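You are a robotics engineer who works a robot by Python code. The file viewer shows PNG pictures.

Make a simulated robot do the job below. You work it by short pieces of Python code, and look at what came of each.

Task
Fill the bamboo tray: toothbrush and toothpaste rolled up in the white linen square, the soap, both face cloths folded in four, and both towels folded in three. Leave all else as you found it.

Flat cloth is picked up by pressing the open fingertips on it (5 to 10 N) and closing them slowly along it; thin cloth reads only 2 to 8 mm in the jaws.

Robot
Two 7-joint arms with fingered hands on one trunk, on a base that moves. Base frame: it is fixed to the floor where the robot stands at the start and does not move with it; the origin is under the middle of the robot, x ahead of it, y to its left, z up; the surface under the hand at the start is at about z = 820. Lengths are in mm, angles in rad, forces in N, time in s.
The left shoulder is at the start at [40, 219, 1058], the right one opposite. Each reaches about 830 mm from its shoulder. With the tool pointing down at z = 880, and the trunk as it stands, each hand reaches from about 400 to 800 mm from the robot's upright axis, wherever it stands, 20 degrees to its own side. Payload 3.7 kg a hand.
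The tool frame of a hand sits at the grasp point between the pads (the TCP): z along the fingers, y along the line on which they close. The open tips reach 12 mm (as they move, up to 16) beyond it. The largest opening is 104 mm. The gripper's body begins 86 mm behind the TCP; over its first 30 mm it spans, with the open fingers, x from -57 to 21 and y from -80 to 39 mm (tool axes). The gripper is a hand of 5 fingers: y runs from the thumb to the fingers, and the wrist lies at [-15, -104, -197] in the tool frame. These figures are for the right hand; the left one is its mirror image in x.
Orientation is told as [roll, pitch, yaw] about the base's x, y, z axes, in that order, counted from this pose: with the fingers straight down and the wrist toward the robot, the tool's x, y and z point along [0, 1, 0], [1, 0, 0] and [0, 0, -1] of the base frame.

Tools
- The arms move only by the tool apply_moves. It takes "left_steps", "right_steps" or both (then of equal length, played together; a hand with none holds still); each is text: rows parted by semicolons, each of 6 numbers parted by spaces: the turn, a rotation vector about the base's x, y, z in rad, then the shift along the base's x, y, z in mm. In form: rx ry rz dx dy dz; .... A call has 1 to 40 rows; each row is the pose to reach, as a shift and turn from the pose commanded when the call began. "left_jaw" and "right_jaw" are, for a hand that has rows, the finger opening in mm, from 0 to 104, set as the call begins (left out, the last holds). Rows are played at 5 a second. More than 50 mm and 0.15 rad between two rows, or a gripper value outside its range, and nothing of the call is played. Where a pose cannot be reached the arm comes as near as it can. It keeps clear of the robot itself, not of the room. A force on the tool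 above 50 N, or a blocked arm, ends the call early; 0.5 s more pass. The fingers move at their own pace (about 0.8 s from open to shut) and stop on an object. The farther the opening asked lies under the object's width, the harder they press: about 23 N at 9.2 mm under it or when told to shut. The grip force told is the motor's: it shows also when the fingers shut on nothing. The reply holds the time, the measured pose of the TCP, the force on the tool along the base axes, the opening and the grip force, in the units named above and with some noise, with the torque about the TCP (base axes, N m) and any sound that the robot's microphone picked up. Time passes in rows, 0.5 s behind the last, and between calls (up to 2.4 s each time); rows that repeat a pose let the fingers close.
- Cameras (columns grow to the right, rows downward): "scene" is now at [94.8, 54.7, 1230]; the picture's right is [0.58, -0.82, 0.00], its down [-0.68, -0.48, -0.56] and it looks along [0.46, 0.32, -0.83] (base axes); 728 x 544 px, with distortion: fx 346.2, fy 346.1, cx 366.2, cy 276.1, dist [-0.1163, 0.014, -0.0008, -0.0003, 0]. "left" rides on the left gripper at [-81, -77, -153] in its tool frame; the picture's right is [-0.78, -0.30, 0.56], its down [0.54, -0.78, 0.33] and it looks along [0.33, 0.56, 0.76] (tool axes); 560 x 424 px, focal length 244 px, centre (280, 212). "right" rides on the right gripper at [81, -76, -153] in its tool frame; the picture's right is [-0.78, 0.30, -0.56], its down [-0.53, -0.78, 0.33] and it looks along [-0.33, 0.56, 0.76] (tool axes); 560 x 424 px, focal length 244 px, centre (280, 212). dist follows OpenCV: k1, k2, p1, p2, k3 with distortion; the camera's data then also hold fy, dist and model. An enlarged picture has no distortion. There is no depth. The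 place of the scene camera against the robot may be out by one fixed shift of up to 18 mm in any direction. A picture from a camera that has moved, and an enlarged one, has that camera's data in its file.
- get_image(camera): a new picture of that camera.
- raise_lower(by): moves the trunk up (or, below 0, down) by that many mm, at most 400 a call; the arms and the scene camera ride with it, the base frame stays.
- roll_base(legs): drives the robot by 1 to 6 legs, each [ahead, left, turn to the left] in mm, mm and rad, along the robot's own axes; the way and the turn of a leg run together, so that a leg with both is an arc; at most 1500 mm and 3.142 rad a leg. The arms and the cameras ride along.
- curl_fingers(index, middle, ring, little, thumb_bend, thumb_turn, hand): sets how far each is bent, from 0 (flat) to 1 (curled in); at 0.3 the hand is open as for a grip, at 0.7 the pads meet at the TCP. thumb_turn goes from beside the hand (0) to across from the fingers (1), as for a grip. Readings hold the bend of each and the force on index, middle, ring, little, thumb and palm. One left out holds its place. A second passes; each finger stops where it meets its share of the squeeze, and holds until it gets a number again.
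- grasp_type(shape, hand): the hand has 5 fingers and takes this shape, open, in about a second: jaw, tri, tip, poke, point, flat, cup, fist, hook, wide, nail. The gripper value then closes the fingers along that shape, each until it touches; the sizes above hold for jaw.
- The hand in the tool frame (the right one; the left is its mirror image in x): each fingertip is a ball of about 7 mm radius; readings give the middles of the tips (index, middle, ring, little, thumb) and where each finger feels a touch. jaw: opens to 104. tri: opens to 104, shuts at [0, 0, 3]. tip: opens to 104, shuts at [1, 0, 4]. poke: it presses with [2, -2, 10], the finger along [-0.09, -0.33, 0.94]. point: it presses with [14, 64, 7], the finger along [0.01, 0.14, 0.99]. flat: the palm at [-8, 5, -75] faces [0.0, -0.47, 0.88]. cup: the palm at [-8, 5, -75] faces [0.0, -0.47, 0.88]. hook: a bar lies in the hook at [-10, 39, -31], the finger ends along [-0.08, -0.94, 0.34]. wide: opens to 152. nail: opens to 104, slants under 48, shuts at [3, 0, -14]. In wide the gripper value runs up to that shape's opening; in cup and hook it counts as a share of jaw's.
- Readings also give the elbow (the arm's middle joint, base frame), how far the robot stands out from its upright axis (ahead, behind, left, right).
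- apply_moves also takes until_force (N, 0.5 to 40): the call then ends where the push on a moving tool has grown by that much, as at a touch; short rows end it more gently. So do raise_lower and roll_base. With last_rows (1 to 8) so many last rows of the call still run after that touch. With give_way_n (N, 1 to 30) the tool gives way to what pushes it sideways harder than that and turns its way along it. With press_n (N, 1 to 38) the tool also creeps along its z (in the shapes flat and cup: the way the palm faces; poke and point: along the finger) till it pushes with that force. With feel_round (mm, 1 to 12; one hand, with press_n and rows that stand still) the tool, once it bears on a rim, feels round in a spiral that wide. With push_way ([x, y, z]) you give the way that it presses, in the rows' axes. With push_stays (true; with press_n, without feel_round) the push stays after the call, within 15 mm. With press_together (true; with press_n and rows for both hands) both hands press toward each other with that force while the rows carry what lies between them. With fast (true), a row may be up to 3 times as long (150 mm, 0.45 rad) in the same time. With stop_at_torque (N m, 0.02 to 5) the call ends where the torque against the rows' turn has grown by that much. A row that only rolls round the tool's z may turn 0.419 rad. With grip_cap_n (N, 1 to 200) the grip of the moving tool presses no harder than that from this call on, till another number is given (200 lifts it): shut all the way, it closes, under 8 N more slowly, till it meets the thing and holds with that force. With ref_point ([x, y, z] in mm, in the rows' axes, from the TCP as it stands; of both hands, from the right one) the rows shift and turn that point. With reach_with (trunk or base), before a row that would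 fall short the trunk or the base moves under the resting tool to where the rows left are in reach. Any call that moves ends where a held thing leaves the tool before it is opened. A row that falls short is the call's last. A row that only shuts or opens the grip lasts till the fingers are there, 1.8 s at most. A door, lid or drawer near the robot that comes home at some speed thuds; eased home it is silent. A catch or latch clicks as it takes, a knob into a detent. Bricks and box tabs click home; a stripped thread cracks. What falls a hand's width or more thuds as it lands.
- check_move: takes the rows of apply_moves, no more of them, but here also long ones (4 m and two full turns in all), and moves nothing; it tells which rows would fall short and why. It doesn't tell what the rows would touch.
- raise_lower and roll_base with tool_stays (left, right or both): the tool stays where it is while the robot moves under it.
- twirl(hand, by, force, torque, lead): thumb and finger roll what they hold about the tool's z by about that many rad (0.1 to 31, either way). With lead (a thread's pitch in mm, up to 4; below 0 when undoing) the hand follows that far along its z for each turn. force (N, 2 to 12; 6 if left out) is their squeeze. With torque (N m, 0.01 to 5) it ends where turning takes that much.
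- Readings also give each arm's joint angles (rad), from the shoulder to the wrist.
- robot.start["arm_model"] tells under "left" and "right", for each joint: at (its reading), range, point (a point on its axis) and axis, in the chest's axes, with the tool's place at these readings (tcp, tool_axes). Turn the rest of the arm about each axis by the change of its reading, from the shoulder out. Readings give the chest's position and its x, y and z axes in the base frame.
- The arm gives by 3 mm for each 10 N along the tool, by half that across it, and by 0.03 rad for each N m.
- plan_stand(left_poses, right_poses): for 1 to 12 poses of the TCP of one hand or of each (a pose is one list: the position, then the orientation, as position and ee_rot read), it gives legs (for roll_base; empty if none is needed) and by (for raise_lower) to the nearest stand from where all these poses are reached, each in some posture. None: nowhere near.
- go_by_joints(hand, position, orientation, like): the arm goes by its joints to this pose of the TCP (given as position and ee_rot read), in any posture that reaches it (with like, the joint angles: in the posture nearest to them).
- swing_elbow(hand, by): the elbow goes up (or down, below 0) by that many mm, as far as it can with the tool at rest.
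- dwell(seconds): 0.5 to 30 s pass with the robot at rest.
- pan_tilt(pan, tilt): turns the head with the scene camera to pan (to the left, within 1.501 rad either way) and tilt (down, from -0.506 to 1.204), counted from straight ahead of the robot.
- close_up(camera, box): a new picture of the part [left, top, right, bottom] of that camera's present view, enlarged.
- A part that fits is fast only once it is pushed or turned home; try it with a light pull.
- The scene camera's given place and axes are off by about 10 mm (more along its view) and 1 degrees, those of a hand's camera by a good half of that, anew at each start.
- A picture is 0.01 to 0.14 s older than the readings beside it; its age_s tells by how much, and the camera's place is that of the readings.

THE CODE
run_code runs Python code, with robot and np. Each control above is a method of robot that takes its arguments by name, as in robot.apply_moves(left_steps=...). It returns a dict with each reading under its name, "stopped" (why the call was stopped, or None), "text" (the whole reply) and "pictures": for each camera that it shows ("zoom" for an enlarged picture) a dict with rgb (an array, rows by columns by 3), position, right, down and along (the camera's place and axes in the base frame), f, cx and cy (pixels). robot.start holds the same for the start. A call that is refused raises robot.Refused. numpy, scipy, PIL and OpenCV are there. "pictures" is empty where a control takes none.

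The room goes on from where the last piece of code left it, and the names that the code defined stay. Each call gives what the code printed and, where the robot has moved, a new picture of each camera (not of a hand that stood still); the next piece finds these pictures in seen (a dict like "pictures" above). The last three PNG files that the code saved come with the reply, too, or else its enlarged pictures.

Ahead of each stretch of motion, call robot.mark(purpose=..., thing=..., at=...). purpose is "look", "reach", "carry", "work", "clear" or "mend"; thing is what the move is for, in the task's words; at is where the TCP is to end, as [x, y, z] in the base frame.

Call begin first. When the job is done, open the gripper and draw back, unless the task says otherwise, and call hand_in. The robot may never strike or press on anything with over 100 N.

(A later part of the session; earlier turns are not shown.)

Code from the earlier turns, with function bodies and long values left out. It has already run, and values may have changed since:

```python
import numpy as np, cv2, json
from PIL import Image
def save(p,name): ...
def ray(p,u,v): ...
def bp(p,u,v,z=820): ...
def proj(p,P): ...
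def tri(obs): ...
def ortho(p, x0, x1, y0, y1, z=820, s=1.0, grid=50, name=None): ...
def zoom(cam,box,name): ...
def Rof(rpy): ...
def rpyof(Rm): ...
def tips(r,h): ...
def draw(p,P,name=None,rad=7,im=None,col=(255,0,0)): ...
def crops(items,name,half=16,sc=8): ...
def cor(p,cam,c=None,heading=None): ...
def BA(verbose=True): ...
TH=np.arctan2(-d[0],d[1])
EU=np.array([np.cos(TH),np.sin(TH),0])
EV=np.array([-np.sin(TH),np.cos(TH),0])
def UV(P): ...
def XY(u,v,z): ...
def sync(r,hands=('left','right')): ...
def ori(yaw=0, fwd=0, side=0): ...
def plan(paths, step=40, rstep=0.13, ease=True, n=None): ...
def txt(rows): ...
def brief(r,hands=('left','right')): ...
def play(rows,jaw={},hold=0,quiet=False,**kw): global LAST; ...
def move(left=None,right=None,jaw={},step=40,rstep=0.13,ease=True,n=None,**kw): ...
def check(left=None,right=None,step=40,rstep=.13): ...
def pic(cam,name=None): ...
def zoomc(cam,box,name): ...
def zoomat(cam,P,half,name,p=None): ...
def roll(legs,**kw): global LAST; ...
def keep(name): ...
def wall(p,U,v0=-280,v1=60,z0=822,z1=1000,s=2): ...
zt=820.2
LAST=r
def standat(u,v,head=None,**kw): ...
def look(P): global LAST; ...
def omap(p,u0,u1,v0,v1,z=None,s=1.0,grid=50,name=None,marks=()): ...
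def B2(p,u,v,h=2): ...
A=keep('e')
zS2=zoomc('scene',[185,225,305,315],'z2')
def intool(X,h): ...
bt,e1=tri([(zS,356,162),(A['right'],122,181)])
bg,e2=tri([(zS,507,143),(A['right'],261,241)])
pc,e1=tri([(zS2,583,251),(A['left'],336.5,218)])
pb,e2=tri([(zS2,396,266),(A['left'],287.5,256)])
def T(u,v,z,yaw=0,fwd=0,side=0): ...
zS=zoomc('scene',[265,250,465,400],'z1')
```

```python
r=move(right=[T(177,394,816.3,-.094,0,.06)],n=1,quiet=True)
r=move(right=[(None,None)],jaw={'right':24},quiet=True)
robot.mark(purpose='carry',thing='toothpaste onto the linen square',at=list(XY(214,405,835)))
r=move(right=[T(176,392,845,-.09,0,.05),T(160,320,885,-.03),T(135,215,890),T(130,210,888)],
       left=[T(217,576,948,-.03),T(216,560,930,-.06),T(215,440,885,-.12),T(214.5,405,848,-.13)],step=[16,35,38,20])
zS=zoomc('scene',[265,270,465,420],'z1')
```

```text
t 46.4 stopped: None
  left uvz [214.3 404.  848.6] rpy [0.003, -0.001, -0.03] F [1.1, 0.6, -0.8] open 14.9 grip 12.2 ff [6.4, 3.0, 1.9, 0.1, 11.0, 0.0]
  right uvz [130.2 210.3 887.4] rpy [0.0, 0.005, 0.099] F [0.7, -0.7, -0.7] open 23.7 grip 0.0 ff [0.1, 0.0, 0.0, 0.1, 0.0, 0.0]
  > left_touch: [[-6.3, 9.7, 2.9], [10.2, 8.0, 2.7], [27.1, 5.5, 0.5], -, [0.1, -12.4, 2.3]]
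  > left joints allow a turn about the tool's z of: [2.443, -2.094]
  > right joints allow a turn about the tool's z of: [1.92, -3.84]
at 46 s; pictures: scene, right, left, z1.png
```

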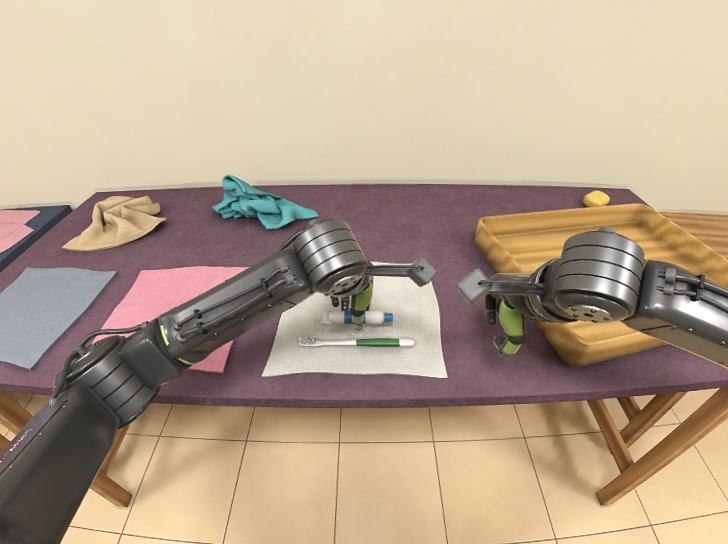

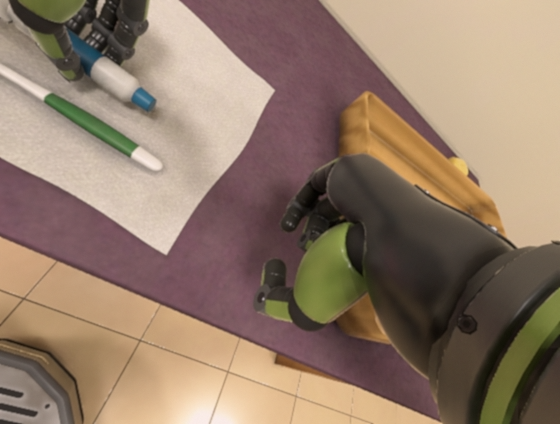

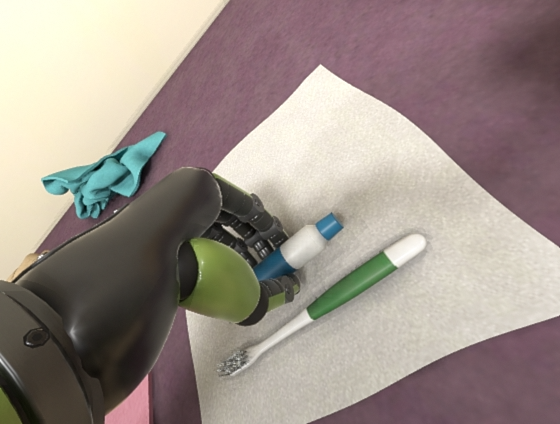

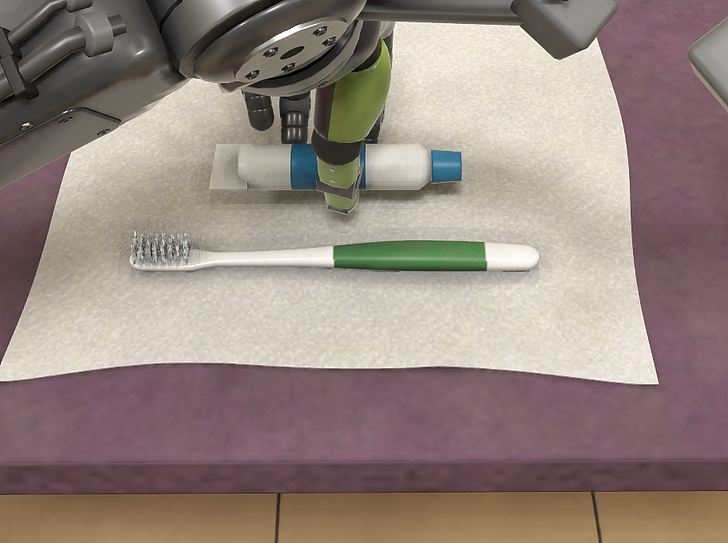

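```python
print(B2(zS,130,262,7),B2(zS,538,258,7),B2(zS,410,255,7))
for uv in [(2,381),(60,376),(130,367),(215,362),(330,367),(450,366),(530,372),(600,381),(658,384)]: print(B2(zS,*uv))
r=move(left=[T(214.5,405,835.3,-.13)],step=7,ease=False)
r=move(left=[(None,None)],jaw={'left':27},quiet=True)
robot.mark(purpose='reach',thing='near corners of the linen square',at=list(XY(130,530,835)))
r=move(left=[T(215,405,862,-.13),T(185,470,878,-.05),T(135,535,865)],step=[16,35,35])
r=robot.grasp_type(shape='jaw',hand='right');LAST=r
zS=zoomc('scene',[245,270,465,420],'z1')
```

```text
[171.8 502.6 827.2] [173.1 315.6 827.2] [175.2 374.3 827.2]
[112.3 548.5 822.2]
[114.7 524.5 822.2]
[119.  495.4 822.2]
[121.3 459.4 822.2]
[118.5 410.1 822.2]
[118.8 358.9 822.2]
[115.6 325.  822.2]
[111.  296.  822.2]
[109.5 271.8 822.2]
t 47.1 stopped: None
  left uvz [214.  404.2 836.6] rpy [0.003, -0.002, -0.03] F [0.5, -0.5, 0.0] open 14.9 grip 11.5 ff [6.3, 2.9, 1.9, 0.0, 11.0, 0.0]
  > left_touch: [[-5.5, 10.7, 3.5], [9.9, 7.9, 2.3], [26.8, 5.8, 0.7], -, [-0.4, -13.8, 2.3]]
  > left joints allow a turn about the tool's z of: [2.443, -2.094]
t 50.6 stopped: None
  left uvz [135.2 533.8 865.3] rpy [0.001, -0.001, 0.097] F [1.3, -1.4, -0.6] open 24.3 grip 0.1 ff [0.1, 0.0, 0.0, 0.1, 0.0, 0.0]
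  > left joints allow a turn about the tool's z of: [4.014, -1.745]
at 52 s; pictures: scene, right, left, z1.png
```

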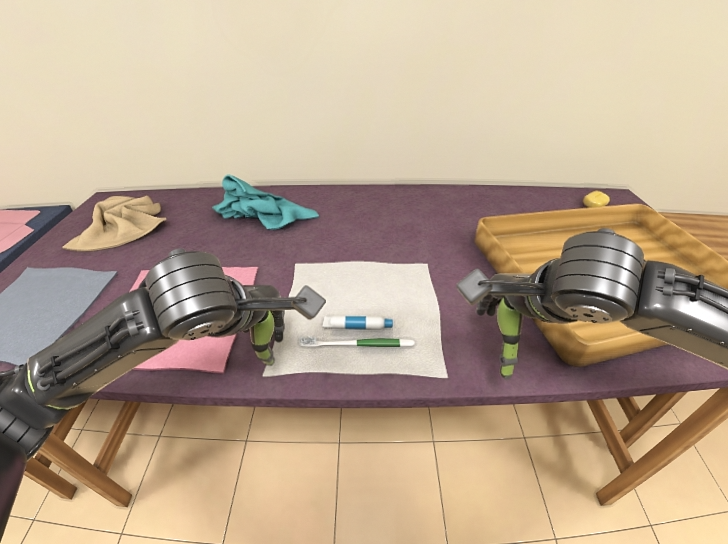

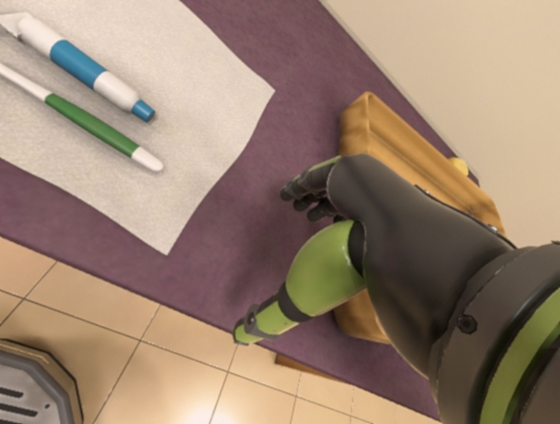

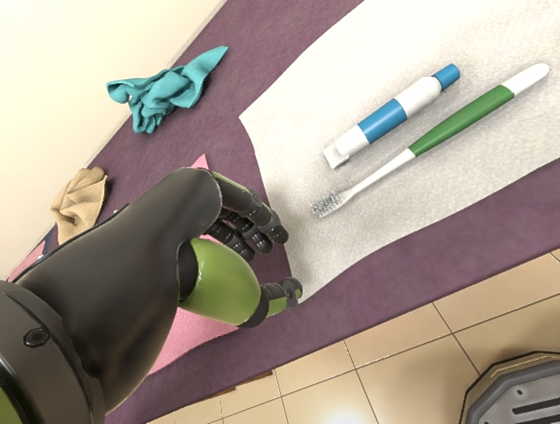

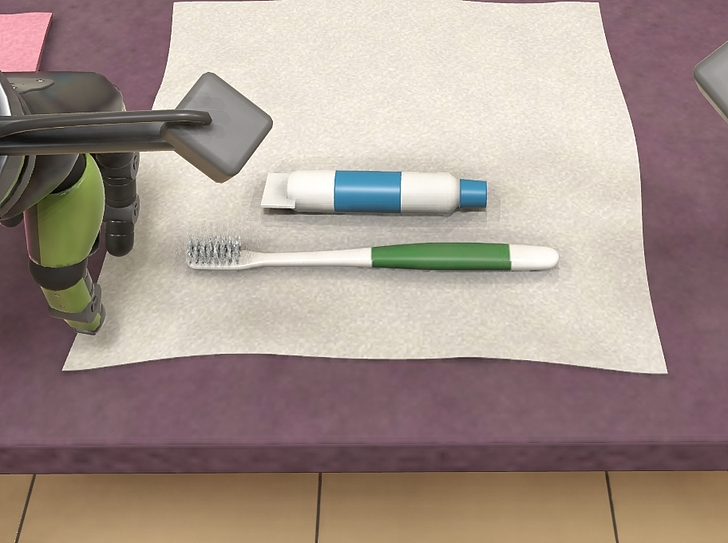

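```python
sync(LAST)
print(B2(zS,262,191,13),B2(zS,487,194,13))
PL=T(133,528,835,-.06,-.02);PR=T(130,292,835,.06,-.02)
kw=dict(left=[T(134,530,855,-.04,-.01),PL],right=[T(130,280,858,.04,-.01),PR])
check(**kw)
robot.mark(purpose='reach',thing='near corners of the linen square',at=list(PR[0]))
r=move(**kw,jaw={'left':32,'right':32},step=[25,10],grip_cap_n=200)
r=move(left=[(None,None)],right=[(None,None)],hold=4,press_n=6)
print(r['left_fingertips'],r['right_fingertips'])
```

```text
[214.3 467.8 833.2] [211.5 348.9 833.2]
4 rows: every row is in reach
left fingertips at the last pose, as now bent (base frame): [[98.0, 534.0, 830.0], [99.0, 551.0, 830.0], [98.0, 567.0, 834.0], [100.0, 583.0, 846.0], [56.0, 538.0, 831.0]]
right fingertips at the last pose, as now bent (base frame): [[158.0, 318.0, 831.0], [161.0, 301.0, 830.0], [164.0, 286.0, 834.0], [161.0, 269.0, 852.0], [42.0, 293.0, 834.0]]
t 54.1 stopped: None
  left uvz [131.1 528.3 834.7] rpy [0.001, 0.026, 0.048] F [1.1, -0.2, 0.7] open 28.8 grip 0.1 ff [0.0, 0.1, 0.0, 0.1, 0.0, 0.2]
  right uvz [130.4 291.3 833.6] rpy [-0.004, 0.012, 0.164] F [-0.7, 1.1, -0.1] open 32.9 grip 0.1 ff [0.0, 0.0, 0.0, 0.0, 0.0, 0.0]
  > left joints allow a turn about the tool's z of: [4.014, -1.745]
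  > right joints allow a turn about the tool's z of: [1.745, -4.014]
t 55.6 stopped: None
  left uvz [131.8 528.2 831.5] rpy [-0.004, 0.015, 0.048] F [1.0, -0.6, 5.1] open 30.1 grip 0.1 ff [0.2, 0.0, 0.1, 0.0, 0.0, 0.0]
  right uvz [132.  292.1 832.3] rpy [0.001, 0.008, 0.161] F [-0.6, -1.3, 7.1] open 30.9 grip 0.0 ff [2.2, 0.1, 0.0, 0.0, 0.1, 0.0]
  > left_touch: [[-10.0, 23.9, 12.3], -, -, -, -]
  > right_touch: [[9.4, 21.8, 12.1], -, -, -, -]
  > left joints allow a turn about the tool's z of: [4.014, -1.745]
  > right joints allow a turn about the tool's z of: [1.745, -4.014]
[[-6.0, 22.9, 4.6], [10.9, 22.4, 3.8], [26.9, 24.8, 0.1], [43.4, 25.0, -11.8], [0.2, -22.9, 2.9]] [[5.6, 21.8, 4.7], [-10.6, 23.4, 3.7], [-27.6, 24.4, -0.3], [-43.4, 26.2, -12.2], [-1.4, -23.7, 3.0]]
at 56 s; pictures: scene, right, left
```

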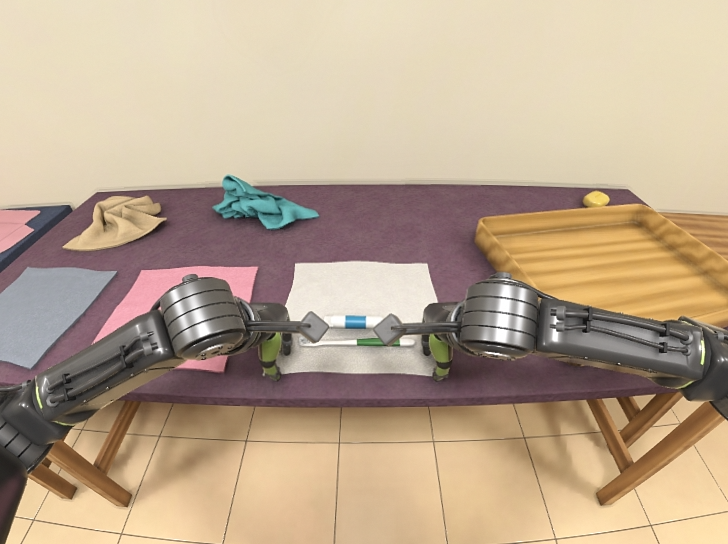

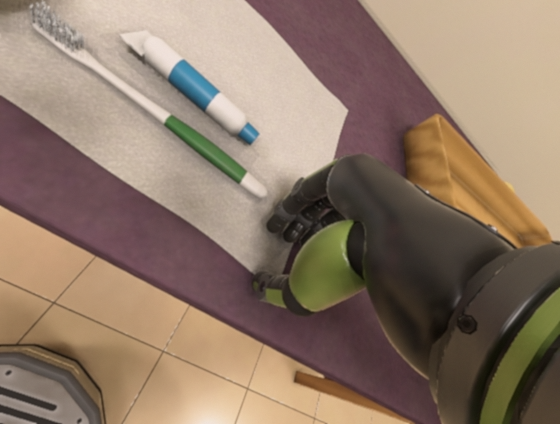

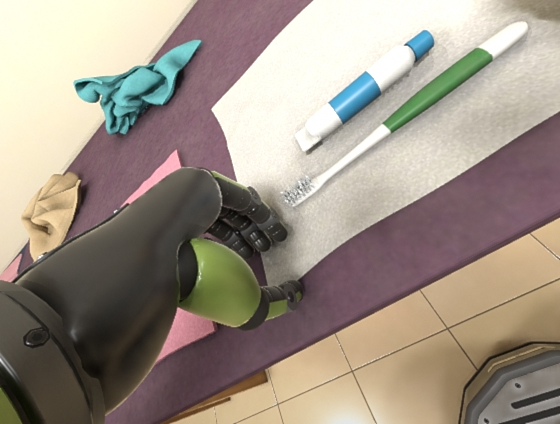

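```python
robot.mark(purpose='work',thing='roll the linen square round toothbrush and toothpaste',at=list(XY(130,292,832)))
r=move(left=[(None,None)],right=[(None,None)],hold=3,press_n=6,jaw={'left':0,'right':0})
print(r['left_fingertips'],r['right_fingertips'])
def handzoom(h,name,half=70,off=(0,0,0)): return zoomat(h,np.array(LAST[h+'_position'])+off,half,name)
zL=handzoom('left','z1');zR=handzoom('right','z2');zS=zoomc('scene',[245,290,465,440],'z3')
```

```text
t 57.3 stopped: None
  left uvz [131.8 528.  831.9] rpy [-0.002, 0.02, 0.051] F [0.1, -2.4, 6.4] open 0.0 grip 11.7 ff [0.0, 0.0, 0.1, 0.1, 0.1, 0.0]
  right uvz [131.8 292.3 832.7] rpy [0.001, 0.014, 0.165] F [-0.4, 1.8, 6.0] open 0.0 grip 15.9 ff [0.0, 0.0, 0.0, 0.1, 0.1, 0.0]
  > left joints allow a turn about the tool's z of: [4.014, -1.745]
  > right joints allow a turn about the tool's z of: [1.745, -4.014]
[[-6.9, 2.4, 3.8], [11.2, 1.4, 3.8], [26.3, 0.0, 1.6], [43.2, 0.4, -12.4], [-0.9, -5.4, 3.8]] [[7.3, 4.4, 4.3], [-10.8, 0.4, 4.9], [-26.8, 2.6, -0.2], [-43.2, 1.5, -12.1], [-0.8, -8.9, 4.1]]
at 58 s; pictures: scene, right, left, z1.png, z2.png, z3.png
```

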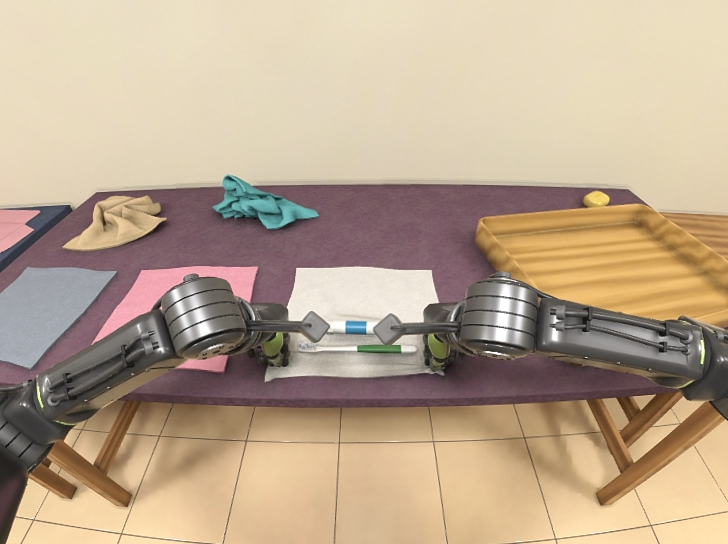

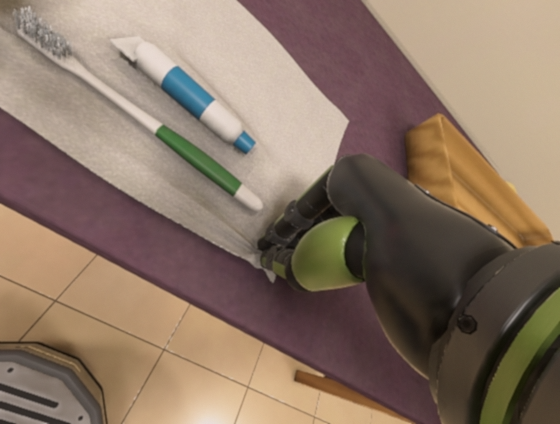

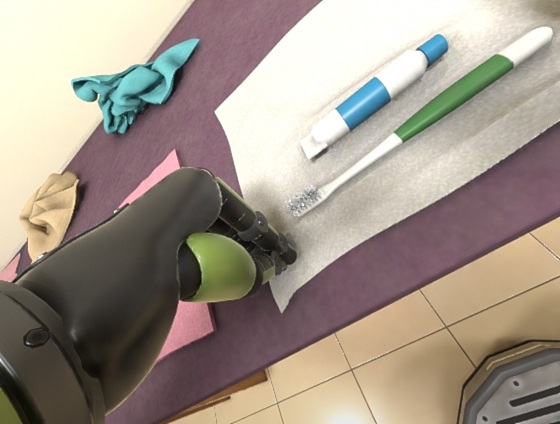

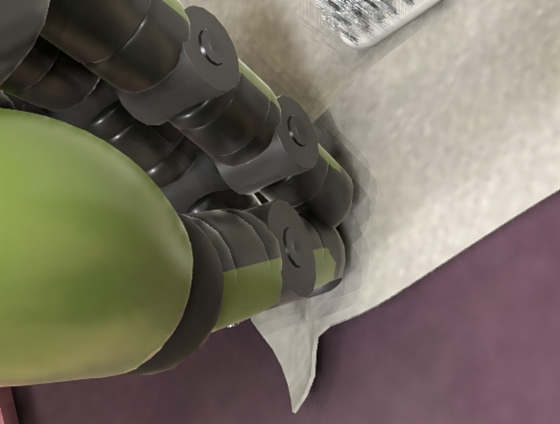

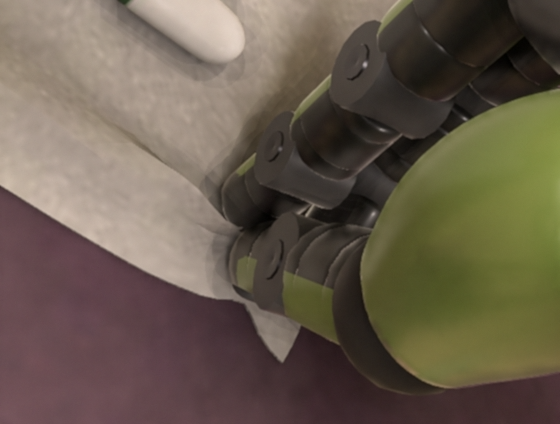

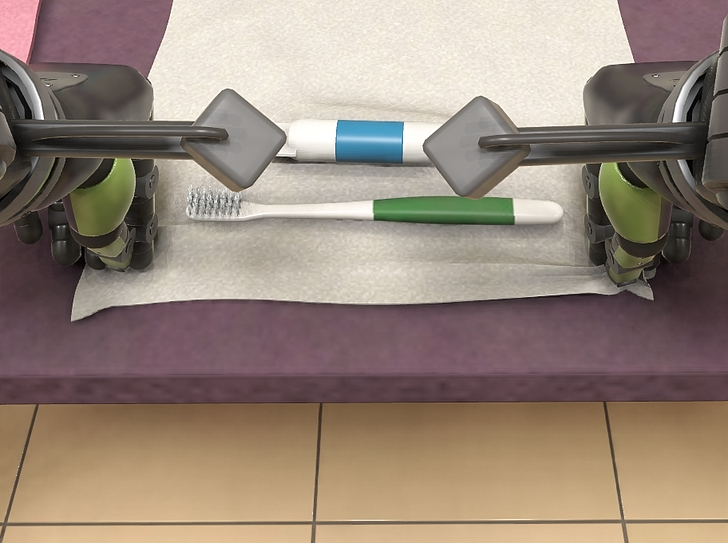

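```python
r=move(left=[T(133,528,857,-.06,-.06)],right=[T(132,292,857,.06,-.06)],step=9,ease=False)
zL=handzoom('left','z1',90);zR=handzoom('right','z2',90);zS=zoomc('scene',[245,290,465,440],'z3')
```

```text
t 61.1 stopped: None
  left uvz [133.  527.7 855. ] rpy [-0.001, 0.065, 0.033] F [-0.4, -0.2, 0.1] open 0.0 grip 23.6 ff [0.0, 0.1, 0.0, 0.0, 0.1, 0.0]
  right uvz [131.8 291.2 853.8] rpy [0.0, 0.062, 0.158] F [0.0, 0.3, -0.3] open 0.0 grip 22.9 ff [0.0, 0.1, 0.0, 0.0, 0.0, 0.1]
  > left joints allow a turn about the tool's z of: [3.84, -1.92]
  > right joints allow a turn about the tool's z of: [1.92, -3.84]
at 62 s; pictures: scene, right, left, z1.png, z2.png, z3.png
```

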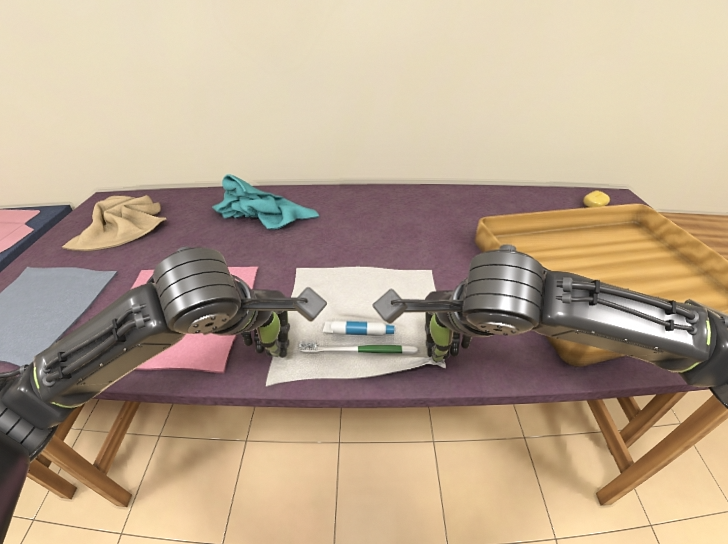

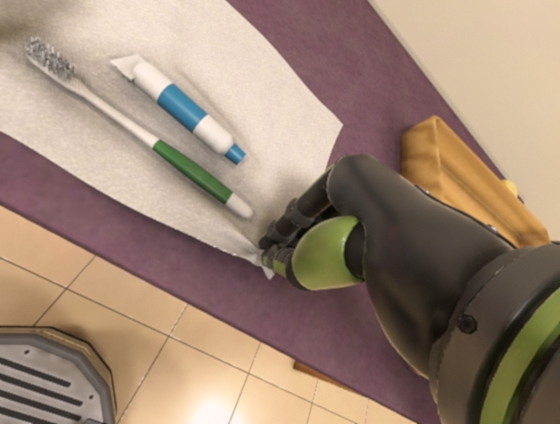

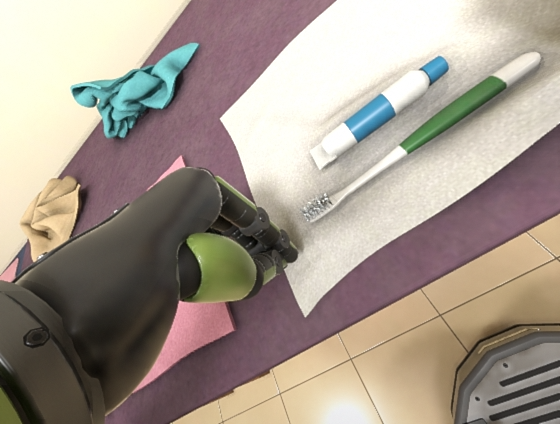

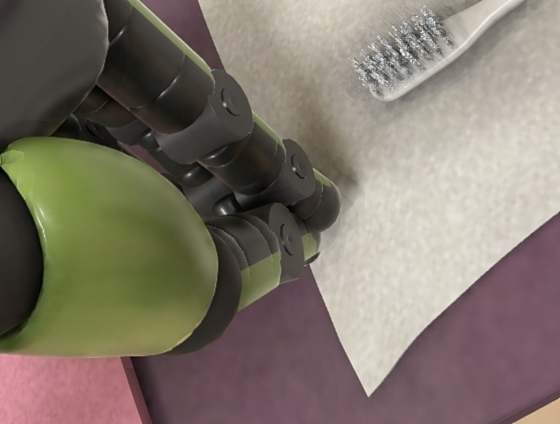

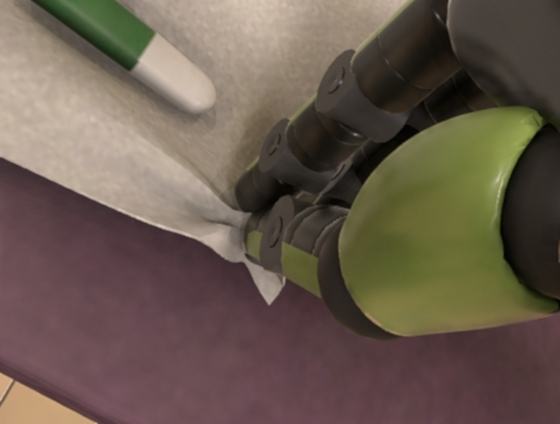

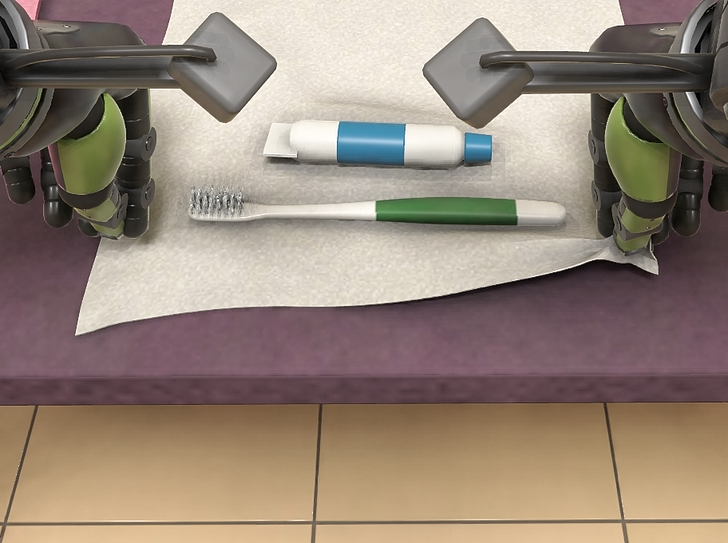

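```python
c0=B2(zS,76,334);print(c0,B2(zS,110,323),B2(zS,160,315),B2(zS,100,240),B2(zL,369,397),B2(zS,188,215,7))
ue=B2(zS,118,321)[0];vl=c0[1]-20
robot.mark(purpose='mend',thing='near left corner of the linen square',at=list(XY(ue+29,vl,832)))
r=move(left=[T(ue+31,vl,846,-.06,0),T(ue+30,vl,833.5,-.06,.025)],jaw={'left':34},step=[7,6],ease=False,quiet=True)
r=move(left=[(None,None)],hold=3,press_n=7)
print(r['left_fingertips'])
zL=handzoom('left','z1',80)
```

```text
[ 95.5 542.7 822.2] [101.1 528.4 822.2] [105.2 506.1 822.2] [147.6 542.6 822.2] [ 92.7 541.9 822.2] [158.8 500.4 827.2]
t 64.2 stopped: None
  left uvz [133.2 524.1 832.6] rpy [0.003, -0.02, 0.032] F [0.3, 1.4, 5.0] open 34.1 grip 0.0 ff [0.0, 0.1, 0.1, 0.0, 0.7, 0.0]
  > left_touch: [-, -, -, -, [-2.7, -28.0, 11.7]]
  > left joints allow a turn about the tool's z of: [4.014, -1.745]
[[-5.7, 23.6, 3.1], [11.0, 24.5, 3.8], [28.2, 23.3, -1.1], [42.3, 25.7, -11.6], [-0.4, -25.5, 3.3]]
at 64 s; pictures: scene, left, z1.png
```

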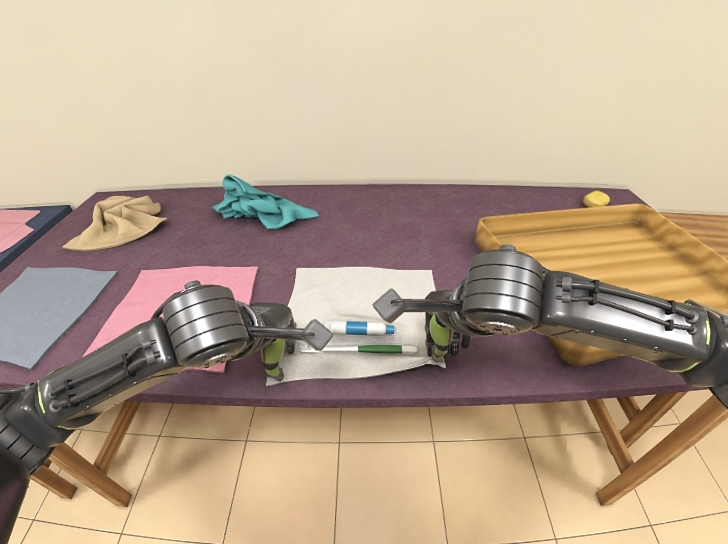

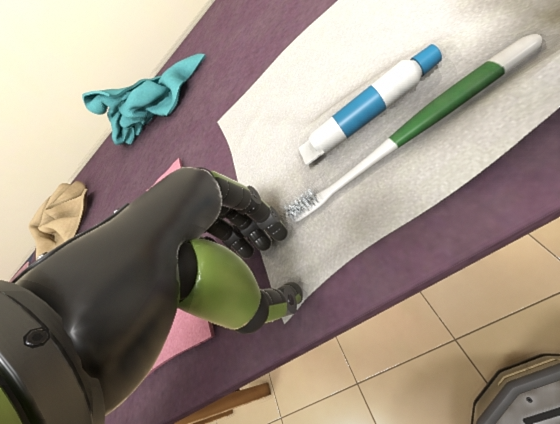

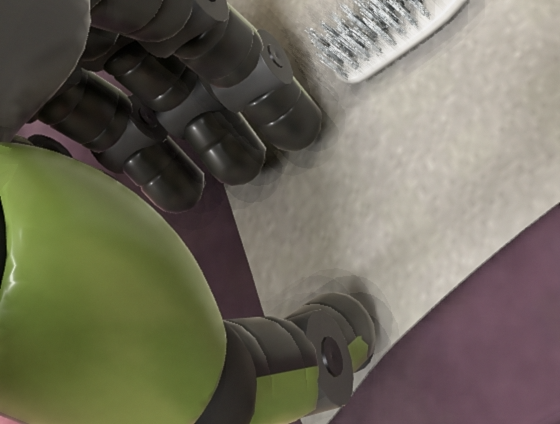

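```python
r=move(left=[(None,None)],hold=3,press_n=7,jaw={'left':0})
print(r['left_fingertips'])
zL=handzoom('left','z1',80)
r=move(left=[T(133,525,855,-.06,-.06)],step=9,ease=False)
zL=handzoom('left','z2',80);zS=zoomc('scene',[245,290,465,440],'z3')
```

```text
t 65.7 stopped: None
  left uvz [133.2 522.5 832.1] rpy [0.0, -0.023, 0.032] F [-1.4, -0.4, 5.6] open 1.3 grip 0.0 ff [0.0, 0.0, 0.0, 0.0, 0.5, 0.0]
  > left_touch: [-, -, -, -, [-2.9, -15.0, 11.8]]
  > left joints allow a turn about the tool's z of: [4.014, -1.745]
[[-6.1, 6.8, 3.6], [10.4, 4.8, 3.8], [28.9, 5.5, 1.2], [43.3, 6.5, -12.1], [0.0, -12.6, 2.8]]
t 67.2 stopped: None
  left uvz [133.6 525.3 852.4] rpy [0.002, 0.057, 0.037] F [0.2, -1.4, 0.1] open 0.0 grip 22.7 ff [0.0, 0.0, 0.0, 0.1, 0.1, 0.0]
  > left joints allow a turn about the tool's z of: [3.84, -1.92]
at 67 s; pictures: scene, left, z1.png, z2.png, z3.png
```

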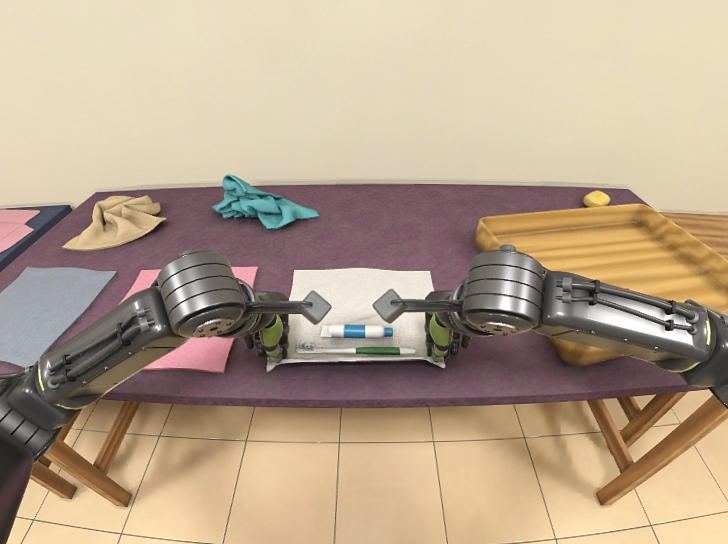

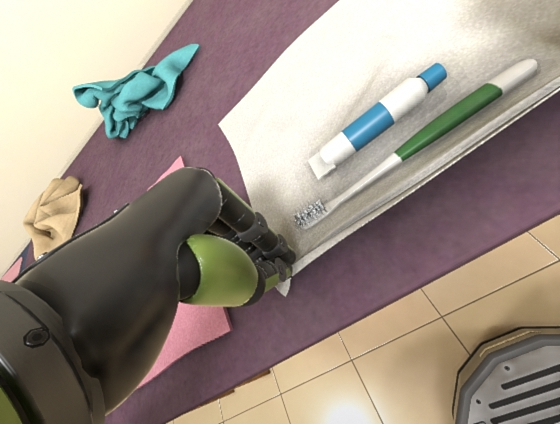

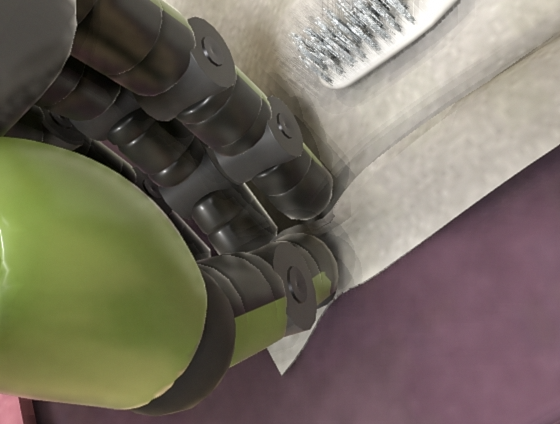

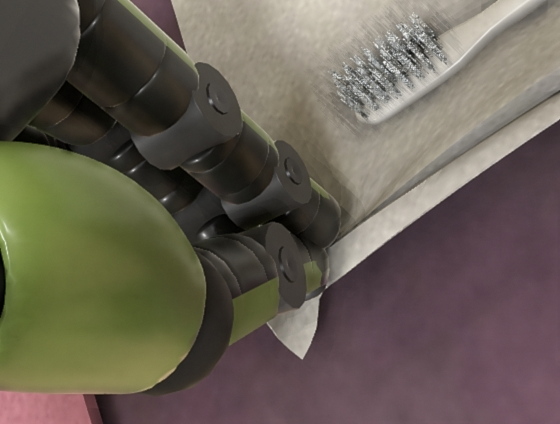

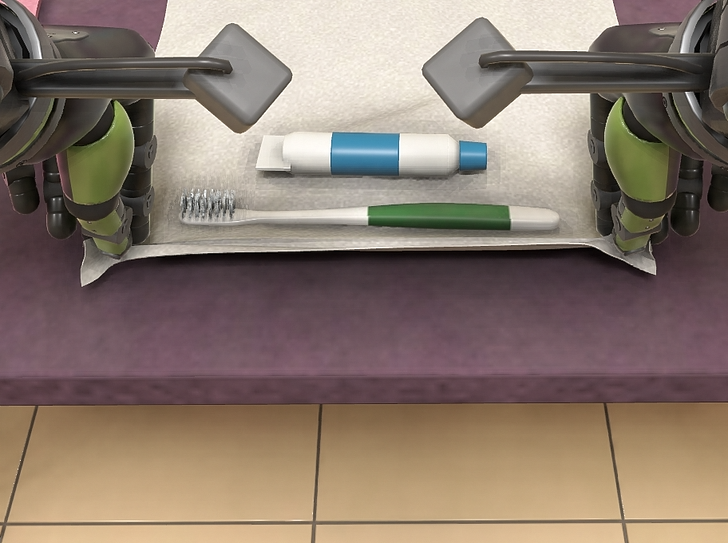

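```python
print(B2(zS,256,154,13),B2(zS,487,157,13),B2(zS,180,220,7),B2(zS,559,218,7))
def TT(u,z,f,vl=525,vr=292,toe=.06,side=0): return dict(left=T(u,vl,z,-toe,f,-side),right=T(u,vr,z,toe,f,side))
def both(L): return dict(left=[w['left'] for w in L],right=[w['right'] for w in L])
kw=both([TT(150,866,-.18,526,291),TT(178,869,-.33,526,291),TT(200,860,-.45,526,291)])
check(**kw,step=12)
robot.mark(purpose='work',thing='roll the linen square round toothbrush and toothpaste',at=list(XY(200,291,860)))
r=move(**kw,step=12)
zL=handzoom('left','z1',170,(0,-60,-20));zS=zoomc('scene',[245,260,465,410],'z3')
```

```text
[193.2 469.6 833.2] [190.7 350.2 833.2] [155.7 503.9 827.2] [156.1 316.5 827.2]
8 rows: every row is in reach
left fingertips at the last pose, as now bent (base frame): [[145.0, 539.0, 853.0], [144.0, 557.0, 852.0], [143.0, 573.0, 857.0], [151.0, 588.0, 867.0], [140.0, 545.0, 857.0]]
right fingertips at the last pose, as now bent (base frame): [[169.0, 314.0, 850.0], [169.0, 295.0, 853.0], [173.0, 281.0, 857.0], [183.0, 267.0, 866.0], [164.0, 307.0, 856.0]]
t 69.2 stopped: None
  left uvz [199.5 528.3 857.5] rpy [-0.005, 0.444, 0.043] F [-0.1, -2.2, 0.4] open 0.0 grip 23.4 ff [0.0, 0.0, 0.0, 0.0, 0.0, 0.0]
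  right uvz [199.1 290.6 856.4] rpy [0.003, 0.454, 0.159] F [-0.4, 3.6, -0.3] open 0.0 grip 22.7 ff [0.0, 0.0, 0.1, 0.0, 0.1, 0.0]
  > left joints allow a turn about the tool's z of: [1.745, -1.745]
  > right joints allow a turn about the tool's z of: [1.571, -1.745]
at 70 s; pictures: scene, right, left, z1.png, z3.png
```

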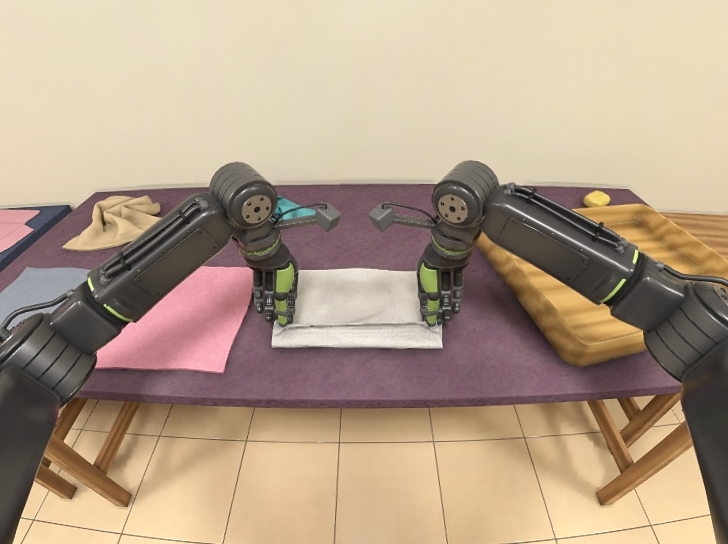

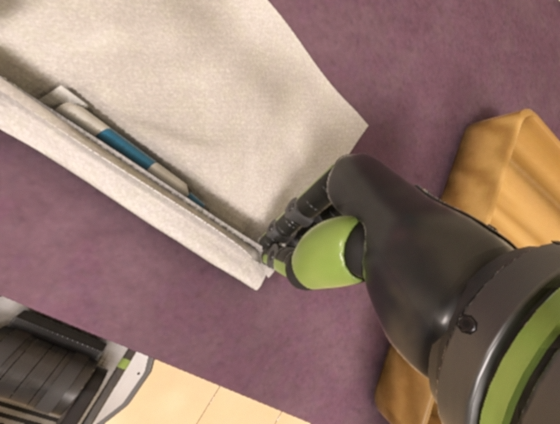

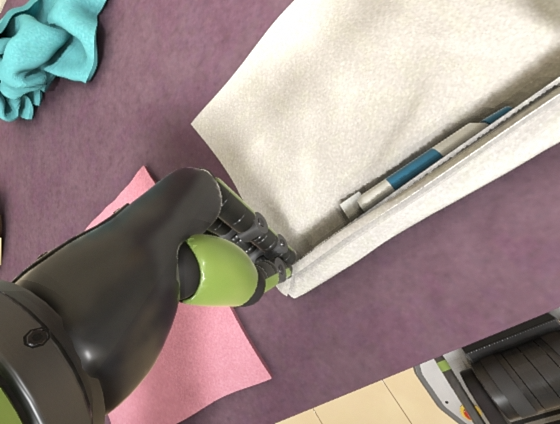

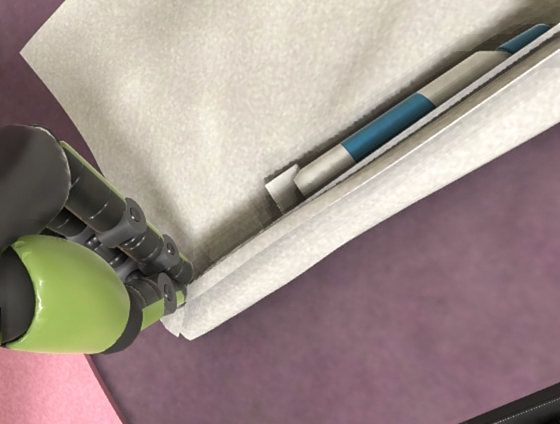

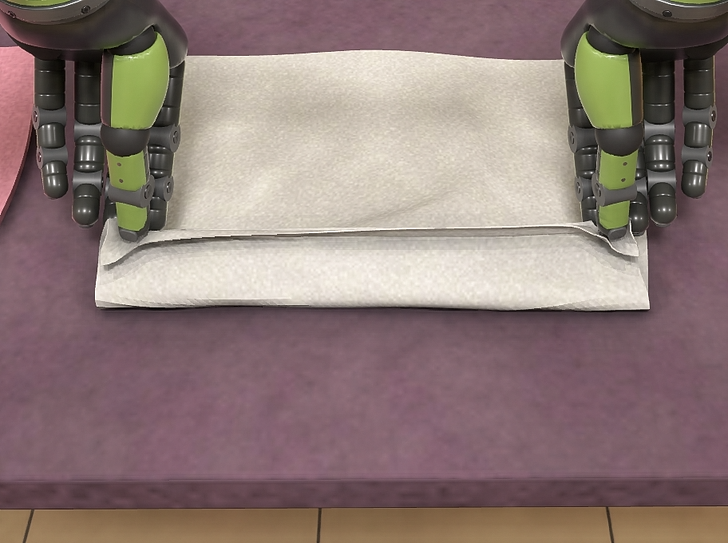

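```python
print(B2(zS,340,308,4),B2(zL,390,128,13))
r=move(**both([TT(207,852,-.42,525.5,291.5),TT(210,841.5,-.38,525,292)]),step=7,ease=False)
zL=handzoom('left','z1',150,(0,-60,-10));zR=handzoom('right','z2',150,(0,60,-10));zS=zoomc('scene',[255,270,455,400],'z3')
```

```text
[166.4 425.  824.2] [197.5 411.5 833.2]
t 70.8 stopped: None
  left uvz [209.7 526.  839.6] rpy [-0.001, 0.385, 0.037] F [0.3, -2.2, 1.6] open 0.0 grip 23.1 ff [0.1, 0.0, 0.0, 0.0, 0.1, 0.0]
  right uvz [210.3 290.4 838.2] rpy [0.002, 0.379, 0.157] F [0.2, 2.7, 0.9] open 0.0 grip 23.2 ff [0.0, 0.1, 0.0, 0.1, 0.1, 0.0]
  > left joints allow a turn about the tool's z of: [1.92, -1.745]
  > right joints allow a turn about the tool's z of: [1.745, -1.745]
at 72 s; pictures: scene, right, left, z1.png, z2.png, z3.png
```

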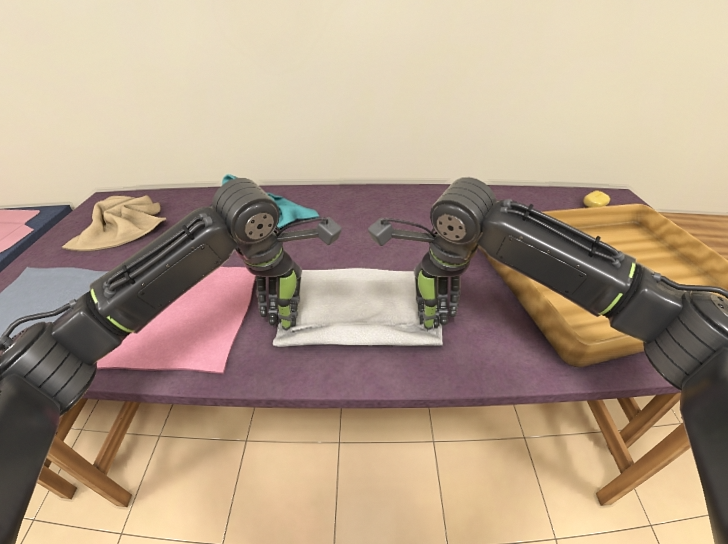

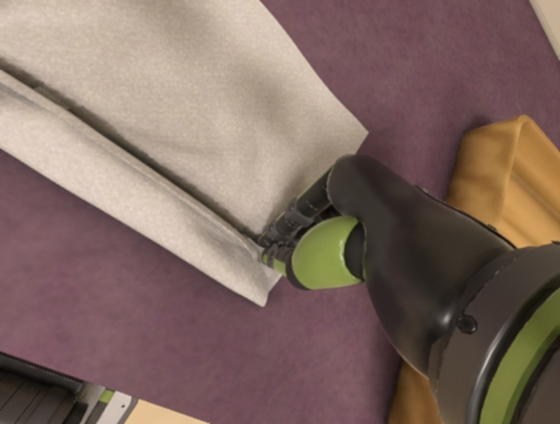

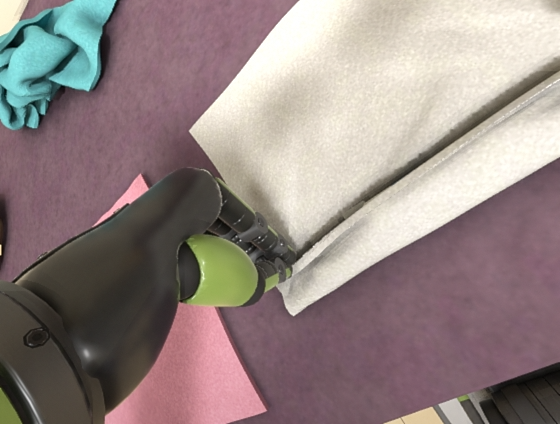

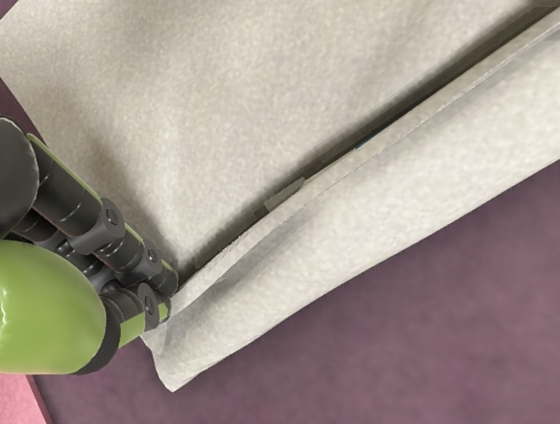

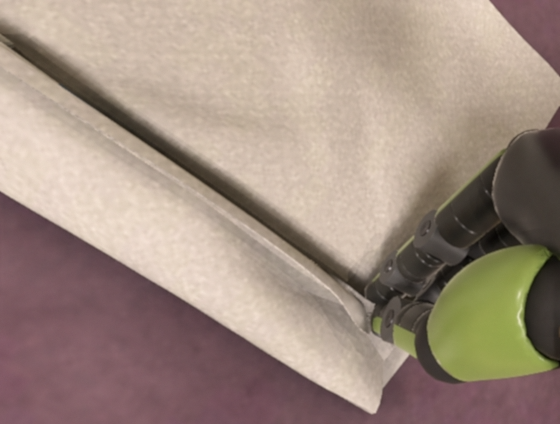

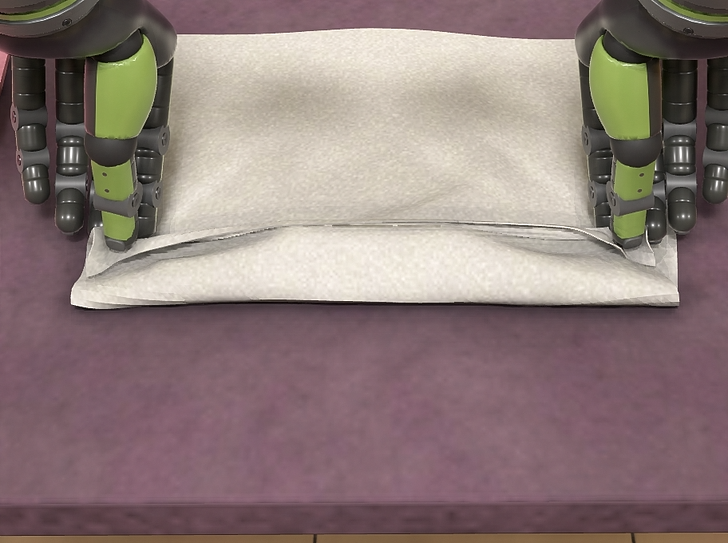

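```python
r=move(**both([TT(210,843.5,-.36,524,293)]),jaw={'left':18,'right':18},n=1,hold=1,quiet=True)
r=move(**both([TT(220,875,-.3,532,284)]),step=14,ease=False)
zL=handzoom('left','z1',150,(-20,-80,-40));zR=handzoom('right','z2',150,(-20,80,-40));zS=zoomc('scene',[255,270,455,400],'z3')
```

```text
t 76.1 stopped: None
  left uvz [220.5 534.1 873.2] rpy [0.005, 0.298, 0.039] F [-0.1, -0.7, 0.1] open 17.2 grip 0.2 ff [0.0, 0.1, 0.1, 0.1, 0.0, 0.0]
  right uvz [219.6 281.6 872. ] rpy [-0.004, 0.303, 0.154] F [0.0, 0.3, 0.5] open 18.1 grip 0.1 ff [0.1, 0.0, 0.1, 0.0, 0.0, 0.0]
  > left joints allow a turn about the tool's z of: [1.92, -1.92]
  > right joints allow a turn about the tool's z of: [1.745, -1.92]
at 76 s; pictures: scene, right, left, z1.png, z2.png, z3.png
```

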